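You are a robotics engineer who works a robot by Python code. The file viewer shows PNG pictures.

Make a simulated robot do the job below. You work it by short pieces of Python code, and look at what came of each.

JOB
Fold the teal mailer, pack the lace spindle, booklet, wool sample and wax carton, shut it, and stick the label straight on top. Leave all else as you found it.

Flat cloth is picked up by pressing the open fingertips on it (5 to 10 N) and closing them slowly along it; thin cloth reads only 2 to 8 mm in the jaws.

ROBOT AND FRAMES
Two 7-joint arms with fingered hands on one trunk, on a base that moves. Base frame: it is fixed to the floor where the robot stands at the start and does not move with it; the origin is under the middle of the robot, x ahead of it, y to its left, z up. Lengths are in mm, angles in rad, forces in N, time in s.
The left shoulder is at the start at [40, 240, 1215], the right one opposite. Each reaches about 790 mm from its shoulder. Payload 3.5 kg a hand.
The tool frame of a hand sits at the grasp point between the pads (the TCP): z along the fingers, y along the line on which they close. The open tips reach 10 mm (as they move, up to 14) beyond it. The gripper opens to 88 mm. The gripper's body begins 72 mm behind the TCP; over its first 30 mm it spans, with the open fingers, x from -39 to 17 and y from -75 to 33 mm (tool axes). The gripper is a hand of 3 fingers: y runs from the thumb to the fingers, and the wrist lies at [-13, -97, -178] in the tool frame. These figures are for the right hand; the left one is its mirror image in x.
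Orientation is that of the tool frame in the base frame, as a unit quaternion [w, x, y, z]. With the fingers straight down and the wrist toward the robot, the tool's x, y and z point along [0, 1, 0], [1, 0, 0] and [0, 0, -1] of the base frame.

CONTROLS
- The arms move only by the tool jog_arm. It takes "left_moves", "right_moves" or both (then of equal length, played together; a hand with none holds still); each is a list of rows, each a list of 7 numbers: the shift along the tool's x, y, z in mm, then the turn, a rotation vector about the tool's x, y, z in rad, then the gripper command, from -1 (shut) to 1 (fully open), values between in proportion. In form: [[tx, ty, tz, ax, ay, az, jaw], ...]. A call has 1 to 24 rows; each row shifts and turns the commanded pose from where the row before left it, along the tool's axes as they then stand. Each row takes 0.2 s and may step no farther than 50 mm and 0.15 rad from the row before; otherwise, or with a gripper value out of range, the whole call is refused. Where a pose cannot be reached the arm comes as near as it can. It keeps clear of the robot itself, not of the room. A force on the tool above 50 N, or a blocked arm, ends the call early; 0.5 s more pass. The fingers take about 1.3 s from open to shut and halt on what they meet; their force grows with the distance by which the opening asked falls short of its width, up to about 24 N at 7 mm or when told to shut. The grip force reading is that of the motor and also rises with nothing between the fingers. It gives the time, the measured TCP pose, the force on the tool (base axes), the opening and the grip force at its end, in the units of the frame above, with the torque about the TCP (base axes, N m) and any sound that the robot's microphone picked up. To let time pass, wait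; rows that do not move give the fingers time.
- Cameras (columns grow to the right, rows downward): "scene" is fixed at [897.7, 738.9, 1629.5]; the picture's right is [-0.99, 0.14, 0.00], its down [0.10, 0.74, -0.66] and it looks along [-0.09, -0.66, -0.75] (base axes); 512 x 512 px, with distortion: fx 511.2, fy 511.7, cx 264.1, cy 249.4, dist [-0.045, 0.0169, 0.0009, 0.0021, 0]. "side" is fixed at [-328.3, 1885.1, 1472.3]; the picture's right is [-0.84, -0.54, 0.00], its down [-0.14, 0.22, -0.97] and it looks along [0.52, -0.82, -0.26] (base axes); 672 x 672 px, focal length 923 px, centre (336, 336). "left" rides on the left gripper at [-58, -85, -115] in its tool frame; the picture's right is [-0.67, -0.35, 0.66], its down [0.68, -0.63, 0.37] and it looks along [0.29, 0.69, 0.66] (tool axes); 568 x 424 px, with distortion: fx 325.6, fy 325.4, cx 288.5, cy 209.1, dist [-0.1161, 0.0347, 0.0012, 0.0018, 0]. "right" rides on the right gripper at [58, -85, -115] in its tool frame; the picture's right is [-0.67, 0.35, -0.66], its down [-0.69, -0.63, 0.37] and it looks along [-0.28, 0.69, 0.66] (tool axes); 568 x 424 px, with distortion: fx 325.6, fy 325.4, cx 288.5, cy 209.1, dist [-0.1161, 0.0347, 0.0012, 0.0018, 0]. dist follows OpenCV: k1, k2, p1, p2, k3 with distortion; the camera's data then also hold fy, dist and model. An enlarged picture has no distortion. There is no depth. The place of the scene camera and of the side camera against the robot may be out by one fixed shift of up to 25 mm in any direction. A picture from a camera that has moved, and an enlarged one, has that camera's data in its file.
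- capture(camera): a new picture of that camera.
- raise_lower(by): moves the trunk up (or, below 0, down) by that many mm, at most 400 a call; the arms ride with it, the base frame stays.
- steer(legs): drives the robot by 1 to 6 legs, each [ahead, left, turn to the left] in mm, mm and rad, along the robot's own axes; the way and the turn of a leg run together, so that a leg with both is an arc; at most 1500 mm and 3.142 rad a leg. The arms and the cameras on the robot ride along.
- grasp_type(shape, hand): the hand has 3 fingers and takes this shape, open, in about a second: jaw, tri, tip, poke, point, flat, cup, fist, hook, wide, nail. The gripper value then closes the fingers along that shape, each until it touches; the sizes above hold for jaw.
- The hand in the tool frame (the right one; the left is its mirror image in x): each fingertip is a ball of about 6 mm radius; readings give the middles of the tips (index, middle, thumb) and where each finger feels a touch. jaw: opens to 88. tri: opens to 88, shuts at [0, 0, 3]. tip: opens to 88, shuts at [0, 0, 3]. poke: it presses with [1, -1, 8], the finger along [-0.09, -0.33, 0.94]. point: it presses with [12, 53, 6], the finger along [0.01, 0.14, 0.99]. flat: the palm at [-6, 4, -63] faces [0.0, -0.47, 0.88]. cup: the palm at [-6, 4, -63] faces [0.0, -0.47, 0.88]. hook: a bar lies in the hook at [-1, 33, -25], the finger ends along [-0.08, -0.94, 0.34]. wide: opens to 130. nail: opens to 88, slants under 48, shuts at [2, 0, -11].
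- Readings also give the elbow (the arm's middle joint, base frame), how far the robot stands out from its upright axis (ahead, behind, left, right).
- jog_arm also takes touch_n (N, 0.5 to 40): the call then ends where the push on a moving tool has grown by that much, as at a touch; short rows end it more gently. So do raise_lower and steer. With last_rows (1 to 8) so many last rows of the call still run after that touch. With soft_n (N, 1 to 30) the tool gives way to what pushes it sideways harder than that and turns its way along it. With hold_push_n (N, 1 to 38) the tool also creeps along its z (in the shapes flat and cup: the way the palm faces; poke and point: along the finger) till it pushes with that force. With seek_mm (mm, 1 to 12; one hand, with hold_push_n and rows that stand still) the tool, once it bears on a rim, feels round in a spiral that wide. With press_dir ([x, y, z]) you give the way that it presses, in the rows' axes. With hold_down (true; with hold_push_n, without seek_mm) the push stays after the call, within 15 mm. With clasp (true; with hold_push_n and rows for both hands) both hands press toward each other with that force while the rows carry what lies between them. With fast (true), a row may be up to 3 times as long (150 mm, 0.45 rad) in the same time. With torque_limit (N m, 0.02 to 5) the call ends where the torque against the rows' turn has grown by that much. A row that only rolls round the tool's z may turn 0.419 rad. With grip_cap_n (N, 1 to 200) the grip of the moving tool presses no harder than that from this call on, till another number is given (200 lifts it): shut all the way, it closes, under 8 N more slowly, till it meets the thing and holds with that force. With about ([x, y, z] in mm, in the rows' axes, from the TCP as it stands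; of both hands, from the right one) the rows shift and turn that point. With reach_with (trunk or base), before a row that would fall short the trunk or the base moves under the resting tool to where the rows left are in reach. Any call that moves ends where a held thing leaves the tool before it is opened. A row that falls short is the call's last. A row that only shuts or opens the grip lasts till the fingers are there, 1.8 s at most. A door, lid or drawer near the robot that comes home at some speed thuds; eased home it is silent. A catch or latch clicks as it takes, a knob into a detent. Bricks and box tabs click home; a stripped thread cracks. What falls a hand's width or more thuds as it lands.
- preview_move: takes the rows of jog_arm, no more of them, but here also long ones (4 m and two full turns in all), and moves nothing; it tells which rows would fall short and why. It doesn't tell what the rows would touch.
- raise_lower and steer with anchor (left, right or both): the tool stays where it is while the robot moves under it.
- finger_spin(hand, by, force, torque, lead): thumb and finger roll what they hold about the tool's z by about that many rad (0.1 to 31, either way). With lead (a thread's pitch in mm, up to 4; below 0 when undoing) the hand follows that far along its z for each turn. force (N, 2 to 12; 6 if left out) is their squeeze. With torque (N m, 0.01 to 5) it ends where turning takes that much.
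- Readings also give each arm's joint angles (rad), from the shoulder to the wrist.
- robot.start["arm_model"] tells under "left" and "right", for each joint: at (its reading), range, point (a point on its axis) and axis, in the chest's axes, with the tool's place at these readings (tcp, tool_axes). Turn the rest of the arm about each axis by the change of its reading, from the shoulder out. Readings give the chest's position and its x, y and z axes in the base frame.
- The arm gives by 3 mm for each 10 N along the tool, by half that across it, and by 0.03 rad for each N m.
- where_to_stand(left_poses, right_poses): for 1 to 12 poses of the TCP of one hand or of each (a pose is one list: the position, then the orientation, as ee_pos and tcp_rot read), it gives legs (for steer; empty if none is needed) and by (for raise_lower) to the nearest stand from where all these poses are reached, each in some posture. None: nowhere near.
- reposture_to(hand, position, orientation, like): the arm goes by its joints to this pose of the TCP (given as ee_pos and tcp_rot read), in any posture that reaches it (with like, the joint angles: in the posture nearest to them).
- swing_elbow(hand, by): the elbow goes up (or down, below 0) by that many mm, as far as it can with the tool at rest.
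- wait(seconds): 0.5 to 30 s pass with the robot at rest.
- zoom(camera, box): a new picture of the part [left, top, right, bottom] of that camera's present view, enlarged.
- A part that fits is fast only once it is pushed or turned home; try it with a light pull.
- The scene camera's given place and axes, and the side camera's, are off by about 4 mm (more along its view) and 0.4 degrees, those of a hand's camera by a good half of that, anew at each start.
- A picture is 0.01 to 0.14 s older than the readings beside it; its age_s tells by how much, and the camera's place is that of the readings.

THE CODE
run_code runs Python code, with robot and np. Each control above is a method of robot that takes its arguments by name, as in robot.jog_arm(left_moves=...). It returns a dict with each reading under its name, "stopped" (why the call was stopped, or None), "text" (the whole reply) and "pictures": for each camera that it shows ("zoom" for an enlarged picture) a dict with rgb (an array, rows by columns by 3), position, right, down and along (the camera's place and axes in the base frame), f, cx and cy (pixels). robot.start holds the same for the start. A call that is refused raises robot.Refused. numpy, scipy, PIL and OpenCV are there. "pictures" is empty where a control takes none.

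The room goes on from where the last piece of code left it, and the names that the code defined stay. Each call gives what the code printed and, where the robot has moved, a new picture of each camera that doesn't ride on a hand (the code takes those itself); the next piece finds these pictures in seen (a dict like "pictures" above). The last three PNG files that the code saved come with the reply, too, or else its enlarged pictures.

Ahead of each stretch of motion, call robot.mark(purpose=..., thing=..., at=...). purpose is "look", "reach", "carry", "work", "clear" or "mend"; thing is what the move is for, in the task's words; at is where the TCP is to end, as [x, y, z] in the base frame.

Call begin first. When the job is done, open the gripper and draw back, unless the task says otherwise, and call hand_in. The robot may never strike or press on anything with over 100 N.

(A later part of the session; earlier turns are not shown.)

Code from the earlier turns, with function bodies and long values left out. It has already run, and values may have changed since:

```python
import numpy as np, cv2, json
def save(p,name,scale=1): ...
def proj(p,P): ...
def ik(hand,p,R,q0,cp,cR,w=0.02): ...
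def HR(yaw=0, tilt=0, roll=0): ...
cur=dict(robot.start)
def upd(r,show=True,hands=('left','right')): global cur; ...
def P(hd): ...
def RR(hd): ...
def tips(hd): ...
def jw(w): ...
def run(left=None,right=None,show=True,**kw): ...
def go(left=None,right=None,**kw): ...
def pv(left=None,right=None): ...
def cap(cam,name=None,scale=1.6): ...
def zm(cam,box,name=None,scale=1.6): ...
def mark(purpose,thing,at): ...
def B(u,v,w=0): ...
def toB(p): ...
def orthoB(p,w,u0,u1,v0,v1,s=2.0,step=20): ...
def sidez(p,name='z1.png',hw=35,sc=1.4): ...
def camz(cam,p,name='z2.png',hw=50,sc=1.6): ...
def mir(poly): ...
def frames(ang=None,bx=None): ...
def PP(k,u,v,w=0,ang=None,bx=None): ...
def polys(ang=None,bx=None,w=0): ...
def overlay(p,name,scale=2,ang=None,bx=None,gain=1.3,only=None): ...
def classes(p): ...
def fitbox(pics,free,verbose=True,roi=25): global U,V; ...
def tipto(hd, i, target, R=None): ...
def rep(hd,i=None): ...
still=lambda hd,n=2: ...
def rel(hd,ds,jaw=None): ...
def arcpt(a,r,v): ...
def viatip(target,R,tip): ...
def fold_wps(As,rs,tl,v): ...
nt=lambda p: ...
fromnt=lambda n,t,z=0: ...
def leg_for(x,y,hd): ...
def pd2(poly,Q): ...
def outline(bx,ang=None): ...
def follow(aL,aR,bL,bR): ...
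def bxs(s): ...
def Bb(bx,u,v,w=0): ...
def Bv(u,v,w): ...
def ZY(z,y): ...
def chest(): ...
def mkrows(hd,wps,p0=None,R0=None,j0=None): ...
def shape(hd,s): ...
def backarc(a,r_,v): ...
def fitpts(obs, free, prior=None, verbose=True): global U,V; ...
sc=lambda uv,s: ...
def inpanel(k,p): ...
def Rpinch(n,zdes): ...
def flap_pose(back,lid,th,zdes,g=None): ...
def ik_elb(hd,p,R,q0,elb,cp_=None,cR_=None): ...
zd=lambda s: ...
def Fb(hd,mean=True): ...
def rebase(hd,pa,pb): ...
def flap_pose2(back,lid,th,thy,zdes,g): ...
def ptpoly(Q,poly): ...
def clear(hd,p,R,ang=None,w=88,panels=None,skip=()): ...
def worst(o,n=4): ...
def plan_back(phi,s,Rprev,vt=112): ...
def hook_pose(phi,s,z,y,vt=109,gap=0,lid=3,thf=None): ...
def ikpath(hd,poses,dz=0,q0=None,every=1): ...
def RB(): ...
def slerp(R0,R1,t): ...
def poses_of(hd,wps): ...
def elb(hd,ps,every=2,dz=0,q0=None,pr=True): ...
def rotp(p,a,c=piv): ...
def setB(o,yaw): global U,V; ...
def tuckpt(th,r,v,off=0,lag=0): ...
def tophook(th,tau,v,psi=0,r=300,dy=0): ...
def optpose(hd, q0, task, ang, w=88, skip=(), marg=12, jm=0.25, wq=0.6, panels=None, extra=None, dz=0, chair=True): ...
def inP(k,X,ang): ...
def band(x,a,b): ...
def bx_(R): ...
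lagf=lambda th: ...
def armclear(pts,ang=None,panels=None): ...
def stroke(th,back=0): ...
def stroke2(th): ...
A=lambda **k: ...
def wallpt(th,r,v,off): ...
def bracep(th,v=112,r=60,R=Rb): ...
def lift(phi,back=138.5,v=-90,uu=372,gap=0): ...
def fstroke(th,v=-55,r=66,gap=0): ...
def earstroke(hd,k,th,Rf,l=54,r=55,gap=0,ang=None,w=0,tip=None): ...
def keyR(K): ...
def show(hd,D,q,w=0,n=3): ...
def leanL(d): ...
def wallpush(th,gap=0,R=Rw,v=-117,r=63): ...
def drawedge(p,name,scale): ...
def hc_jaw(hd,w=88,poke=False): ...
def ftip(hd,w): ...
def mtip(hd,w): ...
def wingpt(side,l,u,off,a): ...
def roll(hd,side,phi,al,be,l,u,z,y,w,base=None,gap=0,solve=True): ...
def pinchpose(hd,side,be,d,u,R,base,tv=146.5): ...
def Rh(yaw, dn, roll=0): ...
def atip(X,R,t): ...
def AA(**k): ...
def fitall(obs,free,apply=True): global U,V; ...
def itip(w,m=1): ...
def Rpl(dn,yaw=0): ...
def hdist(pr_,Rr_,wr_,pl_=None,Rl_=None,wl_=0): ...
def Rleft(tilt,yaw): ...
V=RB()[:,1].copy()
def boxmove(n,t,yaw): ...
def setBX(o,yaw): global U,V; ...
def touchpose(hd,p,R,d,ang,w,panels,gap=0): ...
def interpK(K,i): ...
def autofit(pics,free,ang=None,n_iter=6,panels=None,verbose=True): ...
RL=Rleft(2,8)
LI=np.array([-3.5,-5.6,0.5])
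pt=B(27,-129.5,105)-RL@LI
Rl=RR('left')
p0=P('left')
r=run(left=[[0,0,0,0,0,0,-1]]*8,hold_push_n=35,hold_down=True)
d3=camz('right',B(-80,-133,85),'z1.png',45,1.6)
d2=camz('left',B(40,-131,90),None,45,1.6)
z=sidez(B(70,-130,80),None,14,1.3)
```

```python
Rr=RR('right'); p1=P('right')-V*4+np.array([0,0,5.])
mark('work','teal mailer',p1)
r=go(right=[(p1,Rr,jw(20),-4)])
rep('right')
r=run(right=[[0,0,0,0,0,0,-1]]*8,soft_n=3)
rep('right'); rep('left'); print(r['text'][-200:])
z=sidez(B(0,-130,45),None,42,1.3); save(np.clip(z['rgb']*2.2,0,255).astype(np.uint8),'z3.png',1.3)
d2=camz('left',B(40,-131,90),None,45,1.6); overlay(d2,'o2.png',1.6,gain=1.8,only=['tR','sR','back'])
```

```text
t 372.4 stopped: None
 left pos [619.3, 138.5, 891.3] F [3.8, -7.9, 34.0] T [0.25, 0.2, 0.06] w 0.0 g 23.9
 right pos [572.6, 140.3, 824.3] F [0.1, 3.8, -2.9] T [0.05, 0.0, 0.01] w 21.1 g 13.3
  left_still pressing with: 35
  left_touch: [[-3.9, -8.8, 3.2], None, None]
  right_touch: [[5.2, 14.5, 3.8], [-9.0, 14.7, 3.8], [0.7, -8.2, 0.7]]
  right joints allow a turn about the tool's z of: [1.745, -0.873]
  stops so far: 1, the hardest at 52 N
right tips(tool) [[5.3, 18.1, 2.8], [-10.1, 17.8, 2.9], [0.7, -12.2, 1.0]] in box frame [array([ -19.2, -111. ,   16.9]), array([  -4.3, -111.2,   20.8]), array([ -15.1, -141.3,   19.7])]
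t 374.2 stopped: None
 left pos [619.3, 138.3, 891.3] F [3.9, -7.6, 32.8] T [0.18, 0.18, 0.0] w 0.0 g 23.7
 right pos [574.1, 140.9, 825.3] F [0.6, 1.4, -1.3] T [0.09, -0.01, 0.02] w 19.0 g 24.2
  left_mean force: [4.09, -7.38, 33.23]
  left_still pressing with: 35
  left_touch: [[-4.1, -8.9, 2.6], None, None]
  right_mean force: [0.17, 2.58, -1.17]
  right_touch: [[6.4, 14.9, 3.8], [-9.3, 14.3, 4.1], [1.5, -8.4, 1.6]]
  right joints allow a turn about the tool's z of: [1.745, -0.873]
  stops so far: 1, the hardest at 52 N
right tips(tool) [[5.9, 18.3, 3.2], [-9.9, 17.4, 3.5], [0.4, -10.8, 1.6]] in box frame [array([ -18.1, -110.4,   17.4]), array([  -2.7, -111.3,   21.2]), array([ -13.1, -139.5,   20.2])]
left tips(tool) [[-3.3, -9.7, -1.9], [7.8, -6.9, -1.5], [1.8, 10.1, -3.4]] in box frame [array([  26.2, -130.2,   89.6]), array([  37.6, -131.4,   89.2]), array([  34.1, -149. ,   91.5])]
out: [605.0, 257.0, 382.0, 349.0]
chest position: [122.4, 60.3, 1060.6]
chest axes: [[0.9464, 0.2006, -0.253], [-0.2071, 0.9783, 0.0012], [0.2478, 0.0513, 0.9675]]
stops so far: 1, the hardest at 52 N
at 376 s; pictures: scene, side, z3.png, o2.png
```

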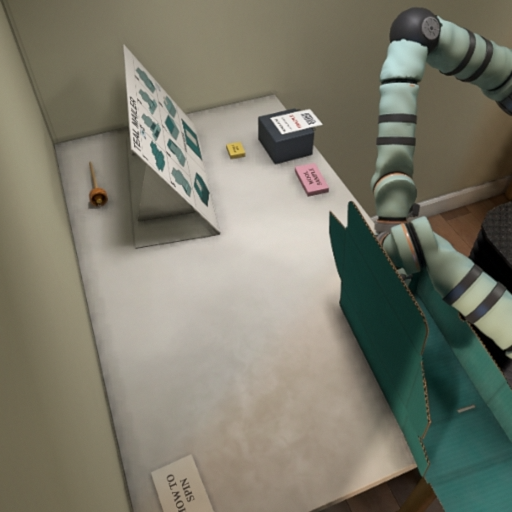

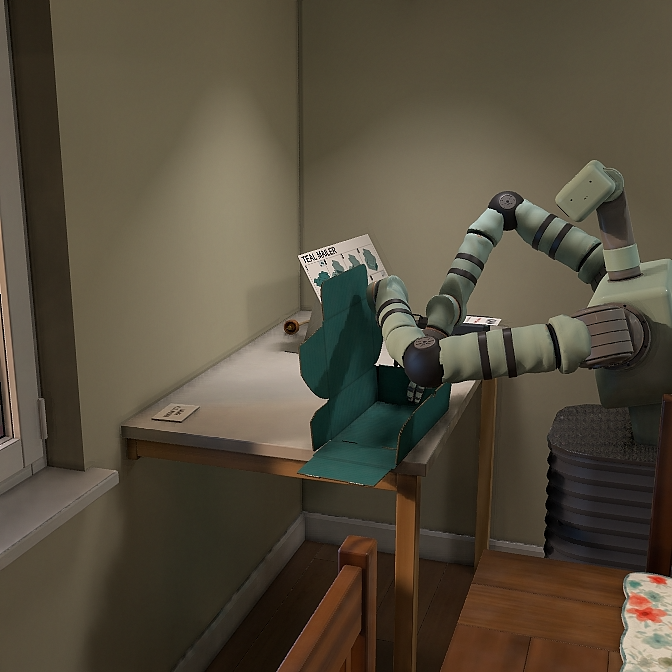

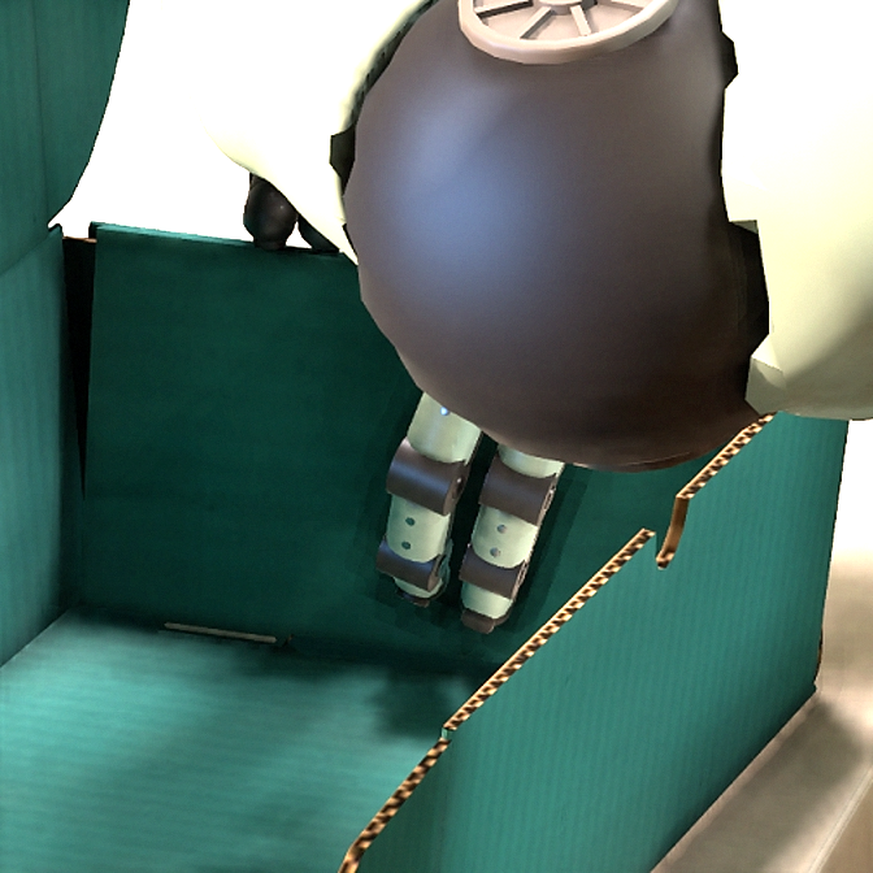

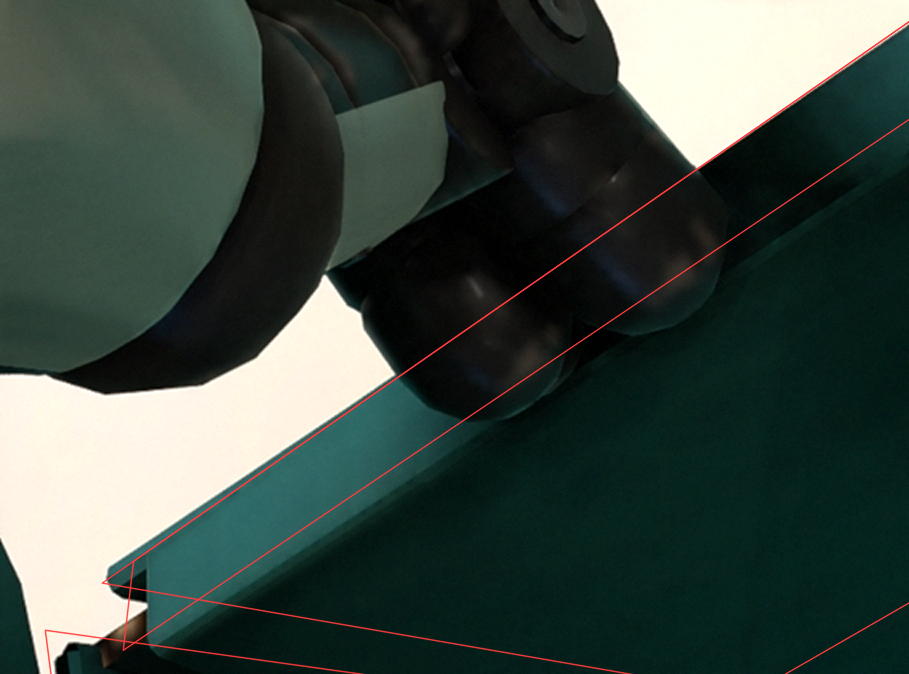

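```python
mark('work','teal mailer',P('left'))
r=run(left=[[0,0,0,0,0,0,-1]]*8,hold_push_n=6,hold_down=True)
rep('right'); rep('left'); print(r['text'][-200:])
z=sidez(B(0,-130,45),None,42,1.3); save(np.clip(z['rgb']*2.2,0,255).astype(np.uint8),'z3.png',1.3)
d2=camz('left',B(40,-131,90),None,45,1.6); overlay(d2,'o2.png',1.6,gain=1.8,only=['tR','sR','back'])
```

```text
t 378.3 stopped: None
 left pos [618.1, 141.0, 892.1] F [0.0, -0.3, 7.0] T [0.02, 0.02, -0.04] w 0.0 g 24.3
 right pos [574.0, 140.9, 825.9] F [0.1, -1.5, -2.6] T [-0.07, -0.01, -0.03] w 12.0 g 24.0
  left_mean force: [0.04, -0.94, 9.76]
  left_still pressing with: 6
  right_mean force: [0.06, -0.91, -1.33]
  right_touch: [[6.0, 7.0, 1.5], [-9.8, 6.9, 2.4], [1.5, -2.6, 0.8]]
  left joints allow a turn about the tool's z of: [1.396, -1.222]
  stops so far: 1, the hardest at 52 N
right tips(tool) [[6.2, 9.3, 2.1], [-10.0, 9.9, 1.8], [1.3, -5.8, -0.1]] in box frame [array([ -18.7, -119.4,   18.9]), array([  -3.1, -118.8,   23.4]), array([ -14.5, -134.5,   22.2])]
left tips(tool) [[-4.3, -7.1, -1.2], [7.8, -6.9, -1.5], [0.6, 10.2, -2.9]] in box frame [array([  24.9, -130. ,   89.7]), array([  36.9, -128.5,   90. ]), array([  32.2, -146.4,   91.8])]
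ut: [606.0, 257.0, 385.0, 347.0]
chest position: [124.6, 62.1, 1059.5]
chest axes: [[0.9458, 0.2002, -0.2557], [-0.2071, 0.9783, 0.0001], [0.2502, 0.0528, 0.9667]]
stops so far: 1, the hardest at 52 N
at 380 s; pictures: scene, side, z3.png, o2.png
```

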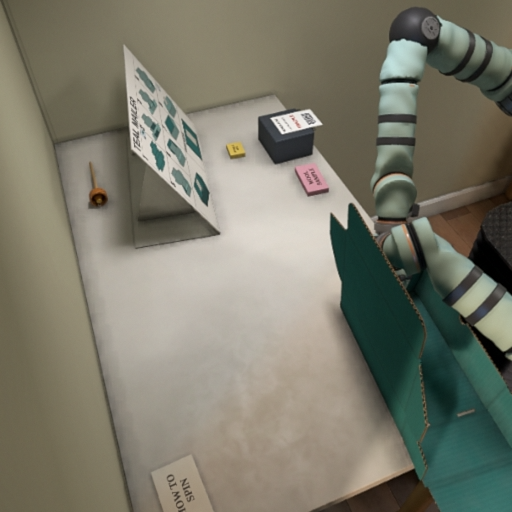

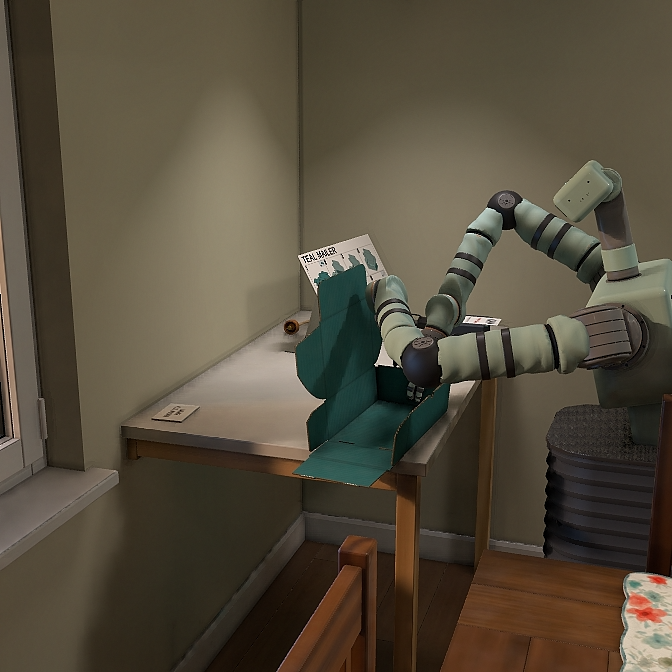

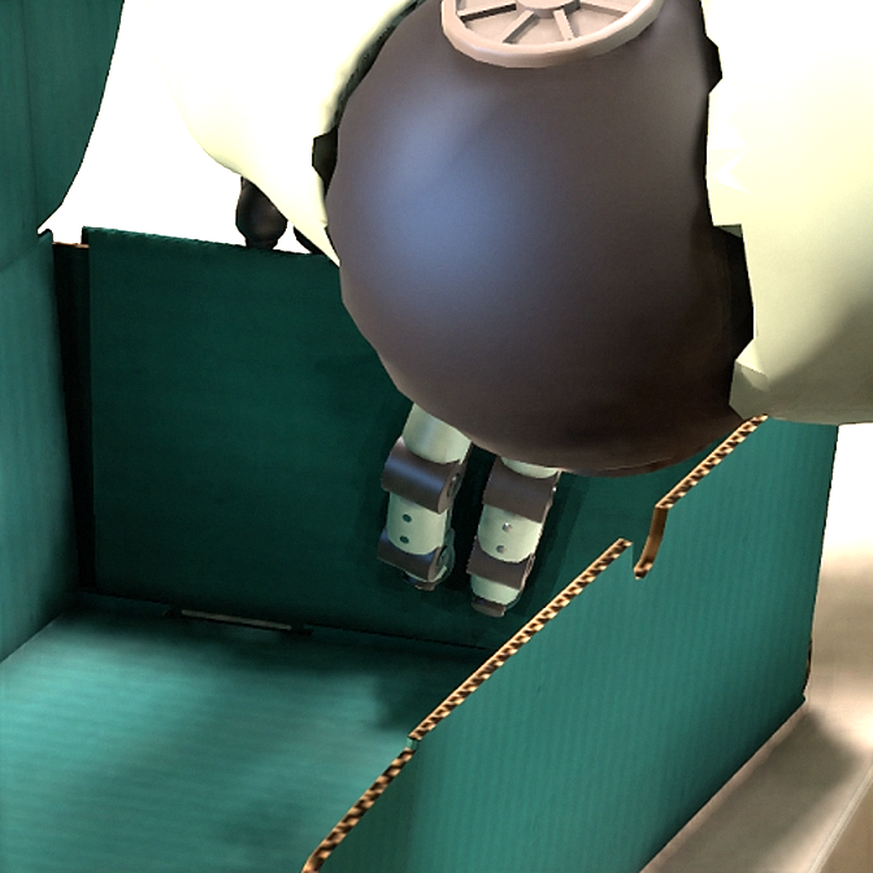

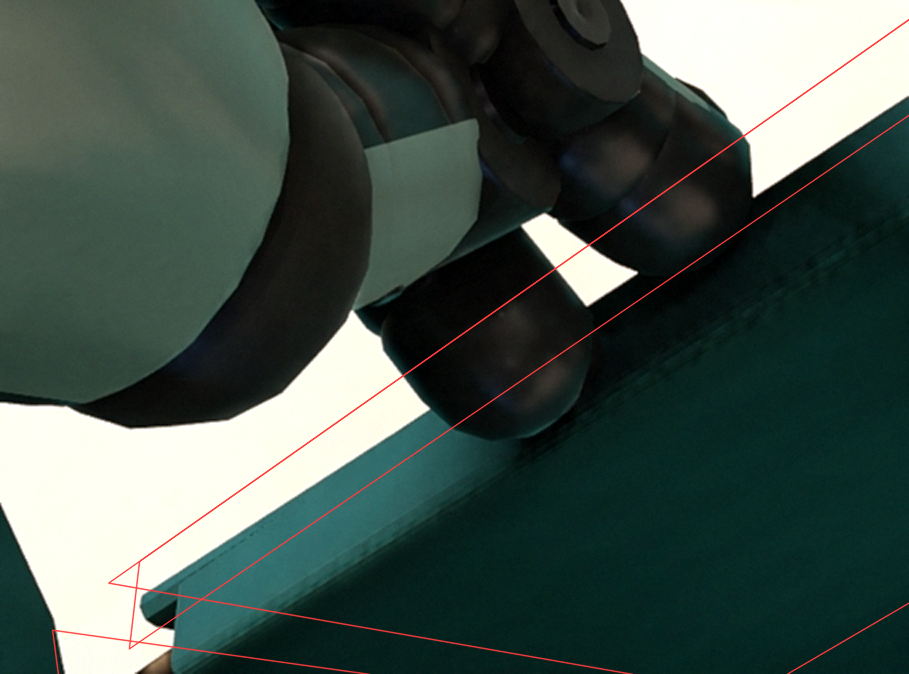

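```python
print([l for l in r['text'].split('\n') if 'sound' in l.lower() or 'click' in l.lower() or 'heard' in l.lower()])
def snd(r): print('SOUND:',[l for l in r['text'].split('\n') if any(s in l.lower() for s in('sound','click','heard','thud','crack','micro'))])
r=run(right=[[0,0,0,0,0,0,-1]]*2,grip_cap_n=7,show=False); snd(r)
Rl=RR('left'); p0=P('left')
mark('work','teal mailer',p0+V*6)
r=go(left=[(p0+[0,0,6.],Rl,None,-1),(p0+V*5.5+[0,0,6.],Rl,None,-1),(p0+V*5.5+[0,0,2.],Rl,None,-1)]); snd(r)
rep('left'); rep('right')
d2=camz('left',B(40,-125,90),'z2.png',45,1.6)
```

```text
[]
SOUND: []
t 384.2 stopped: None
 left pos [618.0, 147.6, 893.5] F [-0.3, -0.6, 2.6] T [-0.03, 0.02, 0.0] w 0.0 g 11.5
 right pos [574.0, 141.2, 826.1] F [1.0, 0.8, -0.1] T [-0.03, -0.01, -0.04] w 12.2 g 7.1
  right_touch: [[5.7, 7.7, 1.8], [-8.5, 7.4, 3.6], [-0.4, -1.7, 0.9]]
  left joints allow a turn about the tool's z of: [1.222, -1.222]
  stops so far: 1, the hardest at 52 N
SOUND: []
left tips(tool) [[-4.8, -1.6, 1.9], [8.6, -5.8, -1.3], [2.0, 7.0, -1.0]] in box frame [array([  26.3, -129.1,   88.2]), array([  39. , -123. ,   91.3]), array([  34.2, -136.6,   91.3])]
right tips(tool) [[5.1, 10.6, 2.0], [-9.2, 11.7, 2.9], [0.1, -6.5, 1.1]] in box frame [array([ -17.6, -117.8,   19.5]), array([  -3.5, -116.7,   22.3]), array([ -13. , -134.9,   21.6])]
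at 385 s; pictures: scene, side, z2.png
```

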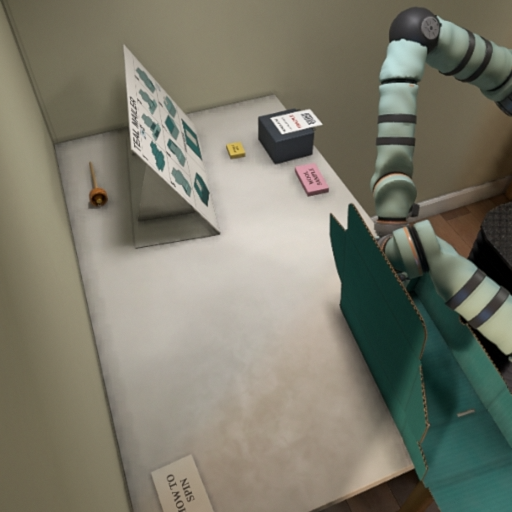

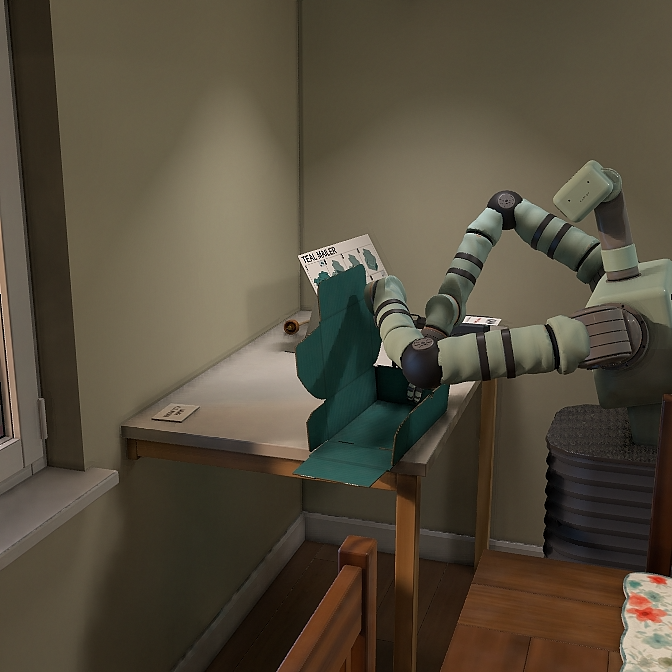

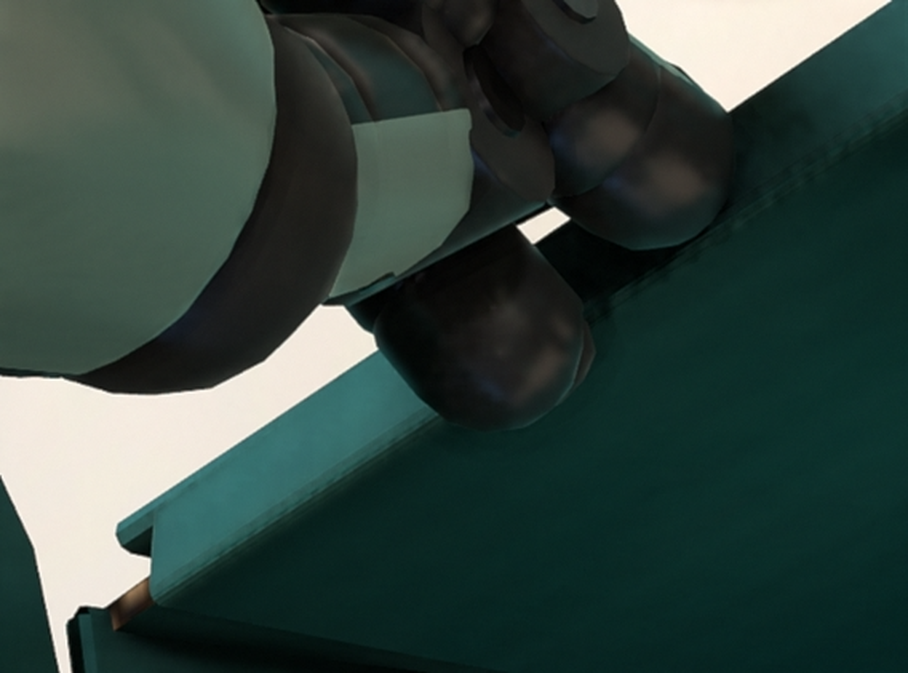

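```python
r=run(left=[[0,0,0,0,0,0,-1]]*8,hold_push_n=35,hold_down=True); snd(r)
rep('left'); rep('right')
z=sidez(B(35,-125,10),None,22,1.3); save(np.clip(z['rgb']*2.6,0,255).astype(np.uint8),'z3.png',1.3)
z=sidez(B(70,-125,80),None,14,1.3); save(np.clip(z['rgb']*2.0,0,255).astype(np.uint8),'z1.png',1.3)
d2=camz('left',B(40,-125,90),'z2.png',45,1.6)
```

```text
t 388.5 stopped: None
 left pos [617.2, 148.1, 891.8] F [1.8, -1.5, 34.1] T [0.01, 0.17, 0.03] w 0.0 g 24.6
 right pos [574.4, 141.5, 825.1] F [2.6, 1.7, 0.2] T [0.01, 0.06, -0.02] w 11.3 g 6.8
  left_mean force: [2.64, -0.6, 28.9]
  left_still pressing with: 35
  left_touch: [[-5.1, -1.1, 5.8], None, None]
  right_mean force: [2.22, 0.76, 0.05]
  right_touch: [[4.6, 7.0, 3.0], [-9.5, 6.8, 3.0], [0.4, -2.3, 1.1]]
  left joints allow a turn about the tool's z of: [1.396, -1.222]
  stops so far: 1, the hardest at 52 N
SOUND: []
left tips(tool) [[-4.6, -3.7, 1.1], [8.8, -6.8, -2.6], [2.2, 5.8, -1.2]] in box frame [array([  25.5, -126.4,   87.2]), array([  38.3, -121.3,   90.8]), array([  33.6, -134.7,   89.8])]
right tips(tool) [[5.0, 12.1, 3.9], [-8.7, 11.0, 3.0], [0.1, -6.5, 1.1]] in box frame [array([ -16.6, -116.1,   16.7]), array([  -3.6, -117.2,   21.1]), array([ -12.5, -134.7,   20.6])]
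at 391 s; pictures: scene, side, z3.png, z1.png, z2.png
```

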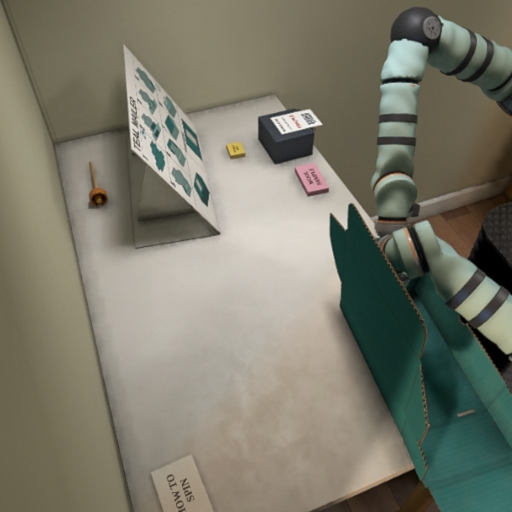

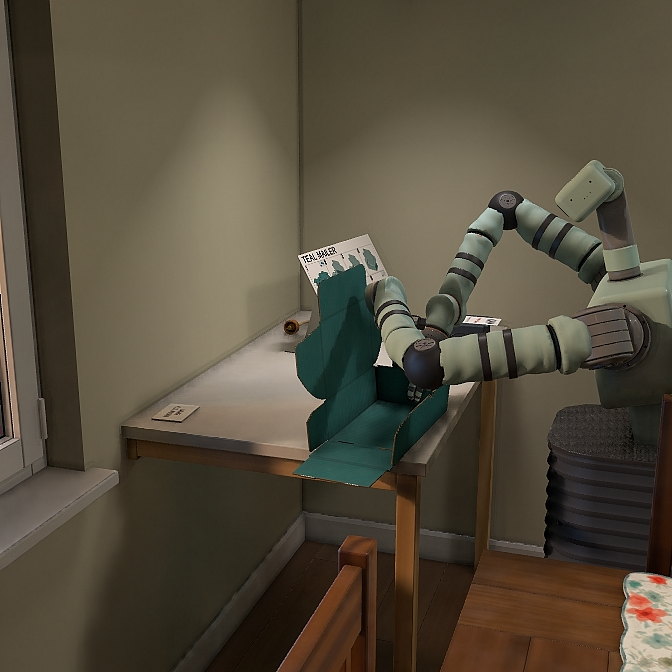

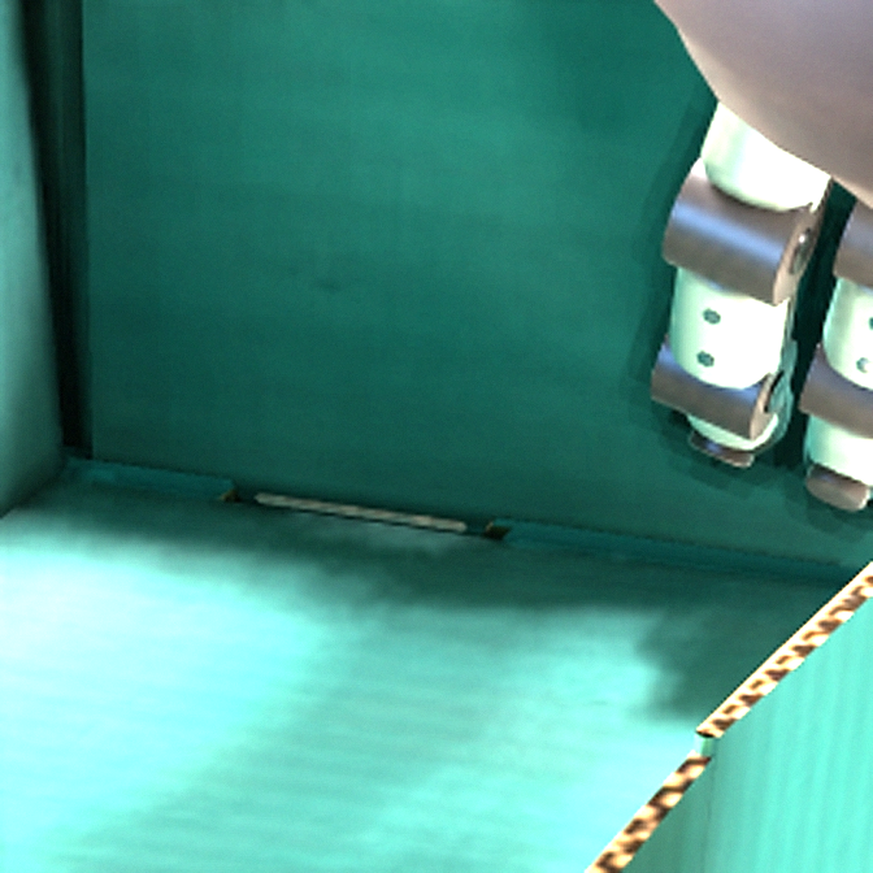

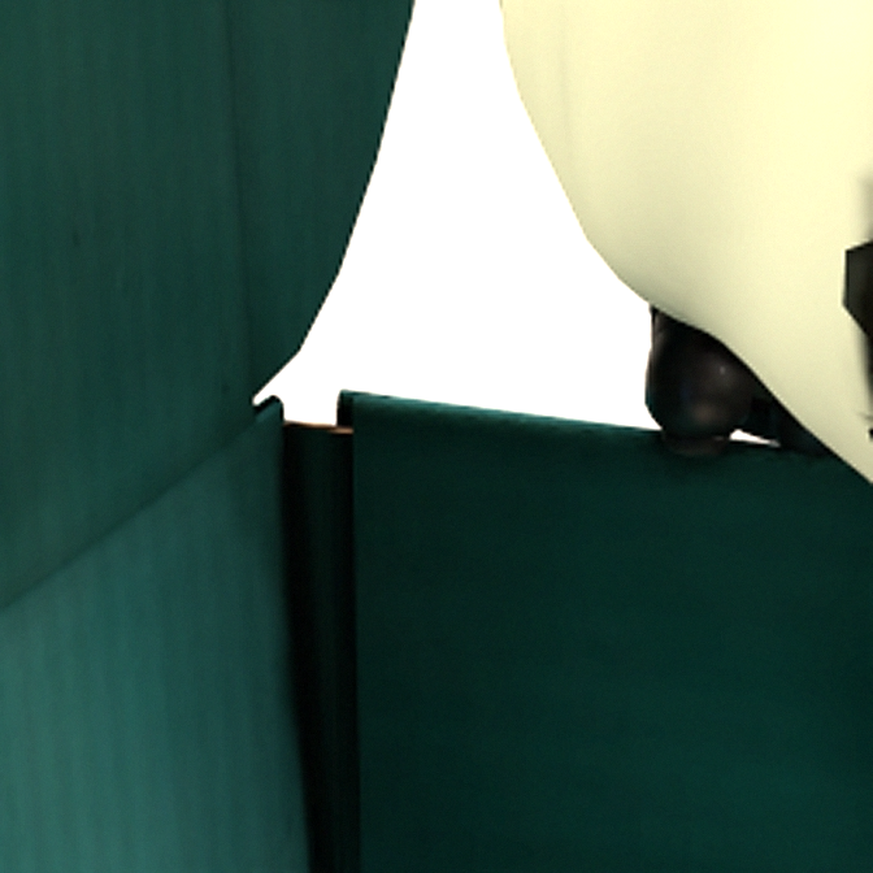

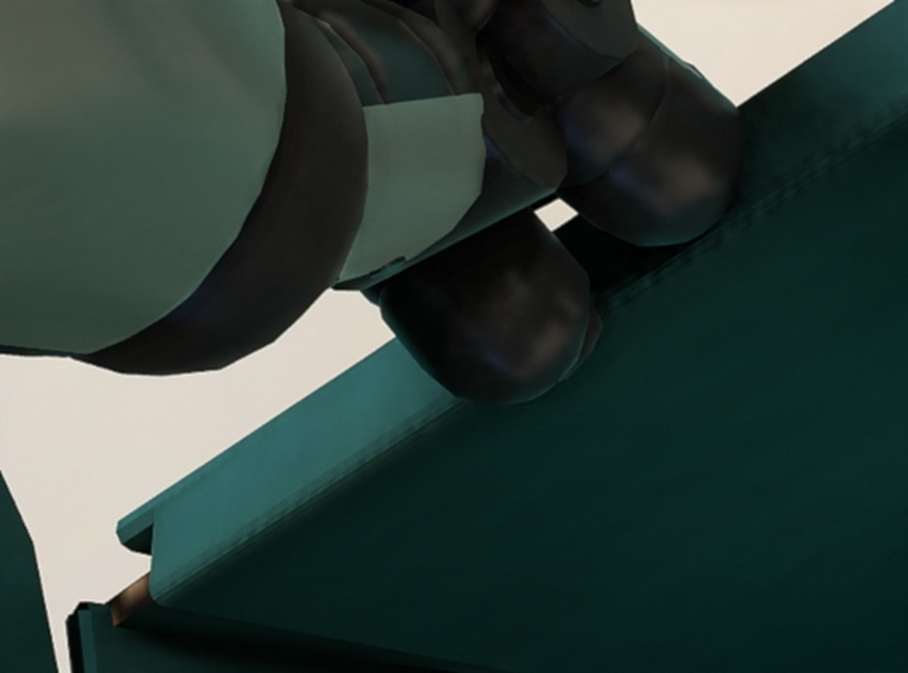

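```python
Rl=RR('left'); p0=P('left')
mark('work','teal mailer',p0+V*3.5)
r=go(left=[(p0+[0,0,18.],Rl,None,-1),(p0+V*3.5+[0,0,18.],Rl,None,-1),(None,None,None,-4)]); snd(r)
rep('left'); rep('right')
print([toB(P('right')+RR('right')@np.array(t)).round(1) for t in cur['right_touch'] if t])
d2=camz('left',B(40,-125,90),'z2.png',45,1.6)
print([(proj(d2,t)[0]*1.6).round() for t in tips('left')])
for v in (-131,-127,-123,-119): print(v,(proj(d2,B(25.5,v,85.5))[0]*1.6).round())
```

```text
t 394.0 stopped: None
 left pos [617.0, 151.9, 893.8] F [0.1, 1.0, -0.9] T [0.0, 0.0, -0.01] w 0.0 g 24.3
 right pos [575.7, 141.3, 826.3] F [0.1, 0.0, -0.1] T [-0.01, -0.01, -0.01] w 11.7 g 7.0
  left_mean force: [-0.1, 0.15, 0.33]
  right_mean force: [-0.11, -0.19, -0.27]
  right_touch: [[4.2, 7.1, 3.1], [-9.2, 5.7, 3.0], [1.9, -3.0, 0.5]]
  left joints allow a turn about the tool's z of: [1.222, -1.222]
  stops so far: 1, the hardest at 52 N
SOUND: []
left tips(tool) [[-4.5, -5.4, 0.7], [8.8, -6.8, -2.6], [1.7, 9.2, -2.8]] in box frame [array([  25.8, -120.9,   89.6]), array([  38.8, -117.5,   92.9]), array([  34.1, -134.4,   93.4])]
right tips(tool) [[5.0, 12.1, 3.9], [-8.7, 11.0, 3.0], [1.4, -6.9, 1.3]] in box frame [array([ -15.3, -116.5,   17.9]), array([  -2.3, -117.6,   22.3]), array([ -12.5, -135.5,   21.2])]
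[array([ -14.8, -121.5,   18.9]), array([  -1.8, -122.9,   22.4]), array([ -13.2, -131.6,   21.9])]
[array([645., 278.]), array([473., 418.]), array([455., 155.])]
-131 [640. 161.]
-127 [658. 212.]
-123 [678. 264.]
-119 [697. 317.]
at 395 s; pictures: scene, side, z2.png
```

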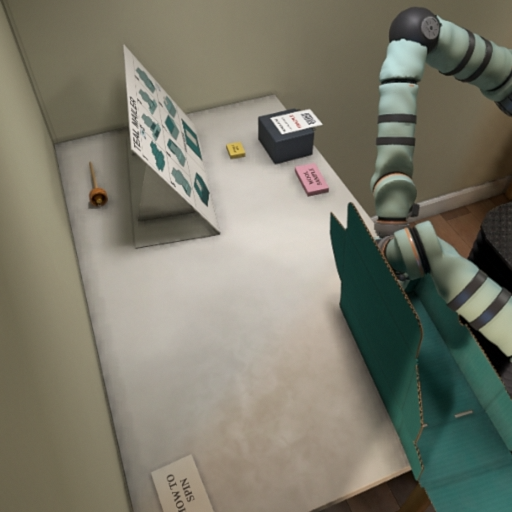

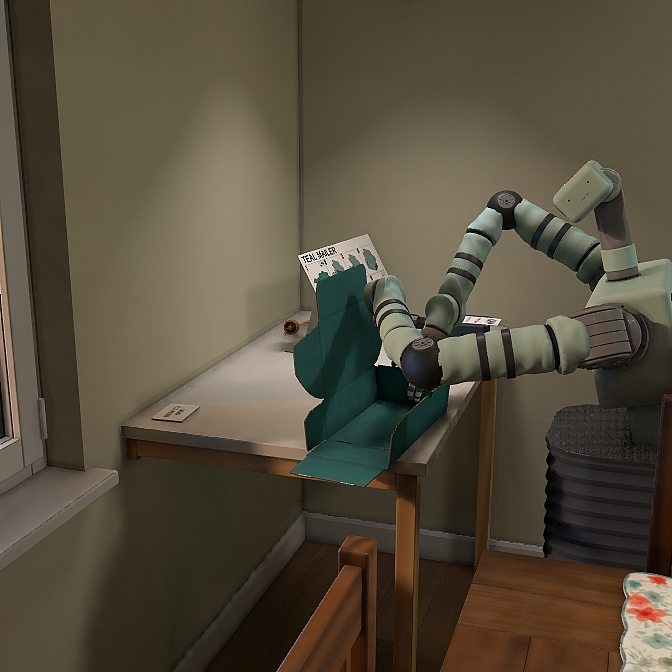

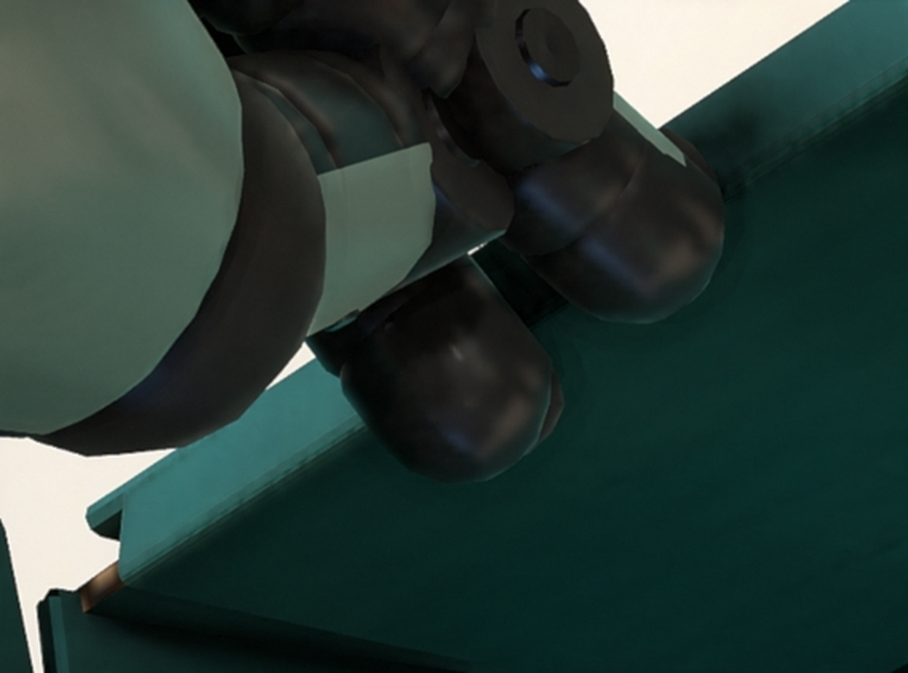

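```python
r=run(left=mkrows('left',[(P('left')-V*1.8,RR('left'),None,-1)]),show=False)
r=run(left=[[0,0,0,0,0,0,-1]]*9,hold_push_n=35,hold_down=True); snd(r)
rep('left'); rep('right')
z=sidez(B(35,-125,10),None,22,1.3); save(np.clip(z['rgb']*2.6,0,255).astype(np.uint8),'z3.png',1.3)
z=sidez(B(70,-125,80),None,14,1.3); save(np.clip(z['rgb']*2.0,0,255).astype(np.uint8),'z1.png',1.3)
d2=camz('left',B(40,-125,90),'z2.png',45,1.6)
```

```text
t 398.0 stopped: None
 left pos [616.7, 150.0, 884.2] F [1.4, 3.8, 33.5] T [-0.03, -0.19, -0.04] w 0.0 g 23.5
 right pos [573.1, 140.6, 825.7] F [-0.3, -2.9, -0.6] T [-0.01, 0.02, 0.0] w 10.3 g 7.0
  left_mean force: [1.92, 3.17, 24.31]
  left_still pressing with: 35
  left_touch: [[-5.0, 0.0, -4.8], [8.3, 2.8, -3.7], None]
  right_mean force: [0.84, -2.4, -0.07]
  right_touch: [[4.8, 6.1, 3.6], [-9.1, 6.3, 3.1], [-0.4, -2.8, 2.1]]
  left joints allow a turn about the tool's z of: [1.396, -1.222]
  heard: click, click
  stops so far: 1, the hardest at 52 N
SOUND: ['heard: click, click']
left tips(tool) [[-4.1, -8.3, -0.9], [7.4, -8.9, -4.5], [1.9, 12.7, -5.0]] in box frame [array([  25.2, -119.7,   81.4]), array([  36.4, -117.4,   85.1]), array([  34. , -139.5,   86.3])]
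right tips(tool) [[4.9, 11.6, 2.4], [-8.5, 9.8, 2.2], [-0.1, -8.0, 1.9]] in box frame [array([ -18.3, -117.2,   18.8]), array([  -5.4, -119. ,   22.4]), array([ -13.6, -136.8,   20.4])]
at 398 s; pictures: scene, side, z3.png, z1.png, z2.png
```

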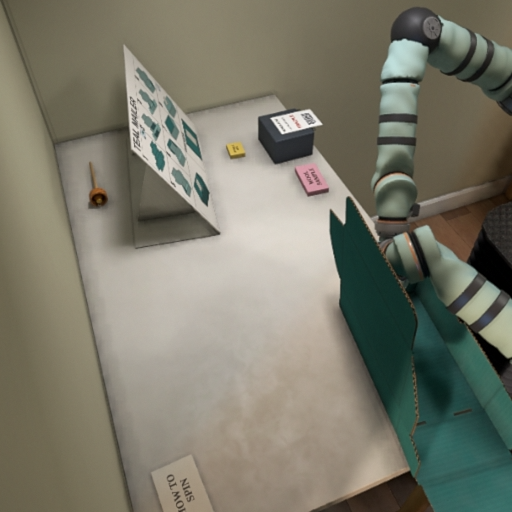

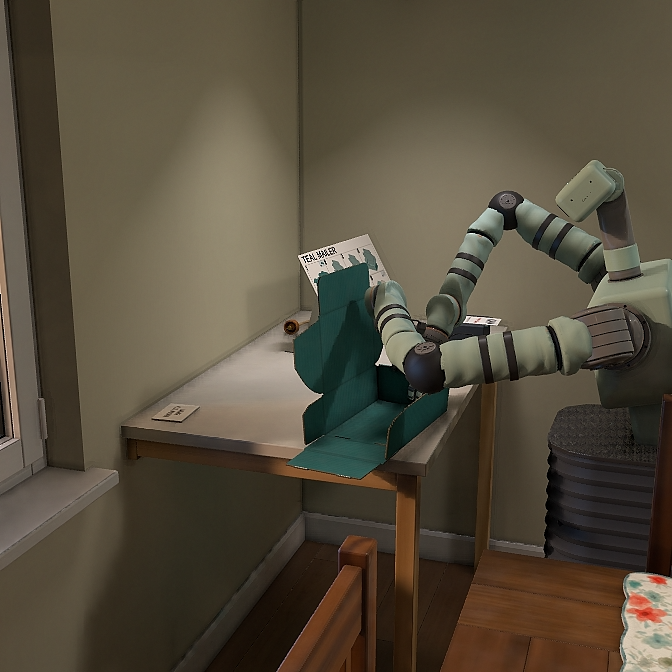

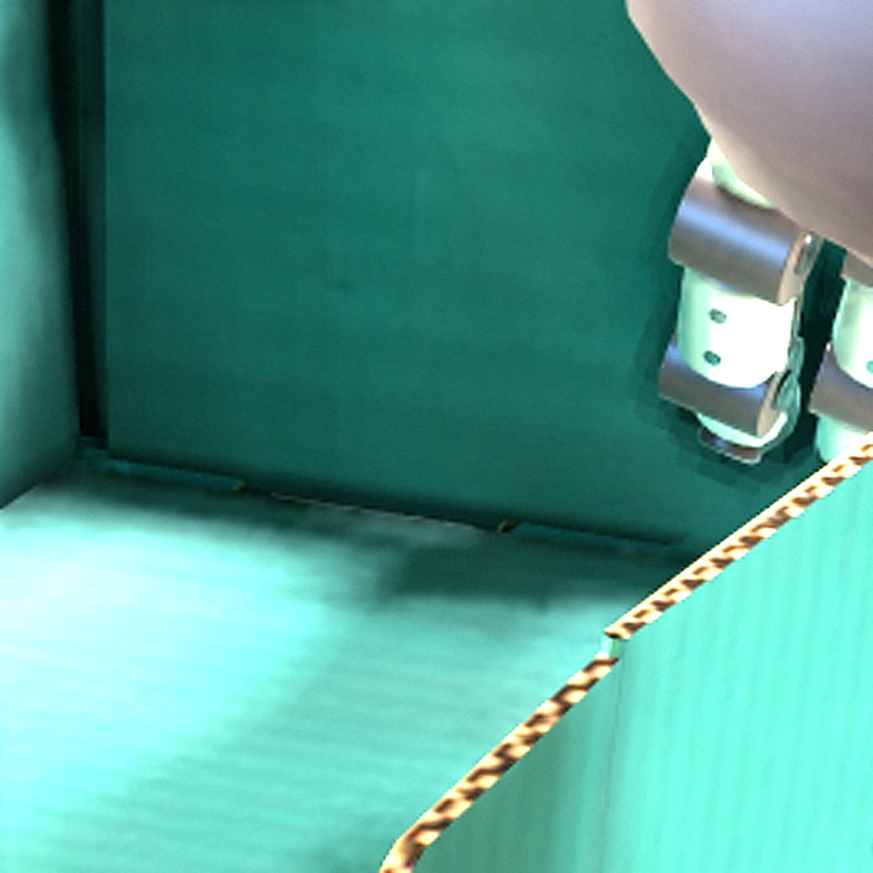

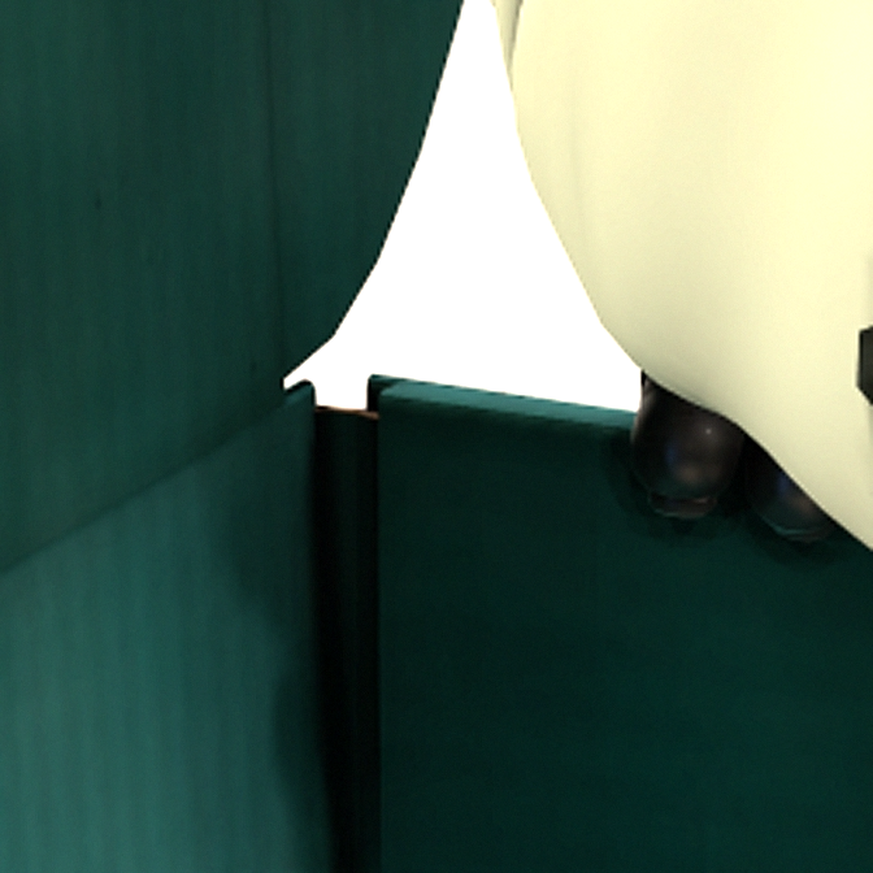

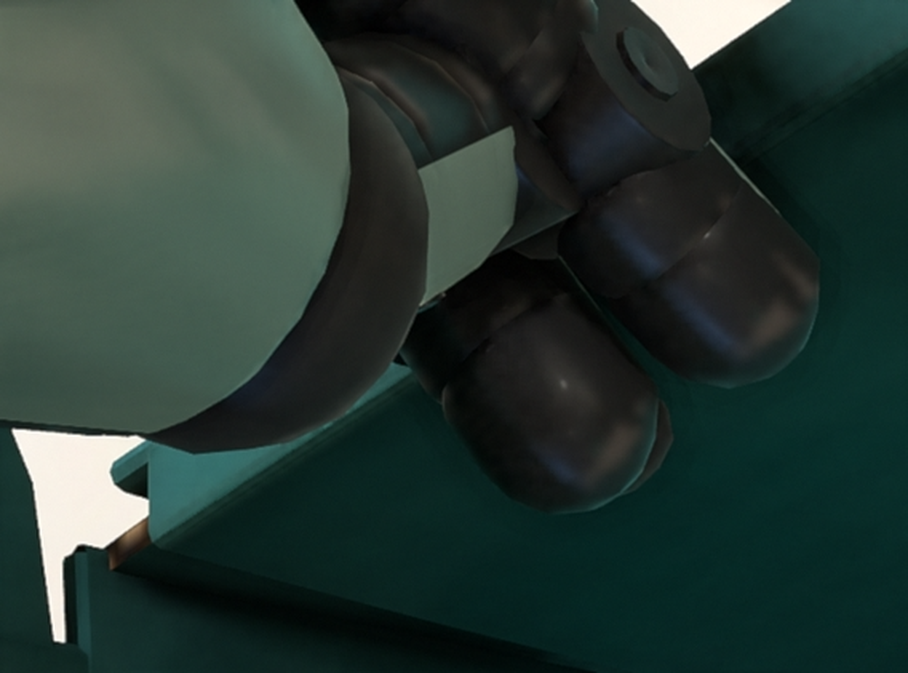

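```python
a=zm('side',[270,230,490,490],'z1.png',1.5); b=zm('scene',[322,180,512,512],'z2.png',1.9)
print(a['rgb'].shape,b['rgb'].shape)
```

```text
(672, 672, 3) (512, 512, 3)
at 398 s; pictures: z1.png, z2.png
```

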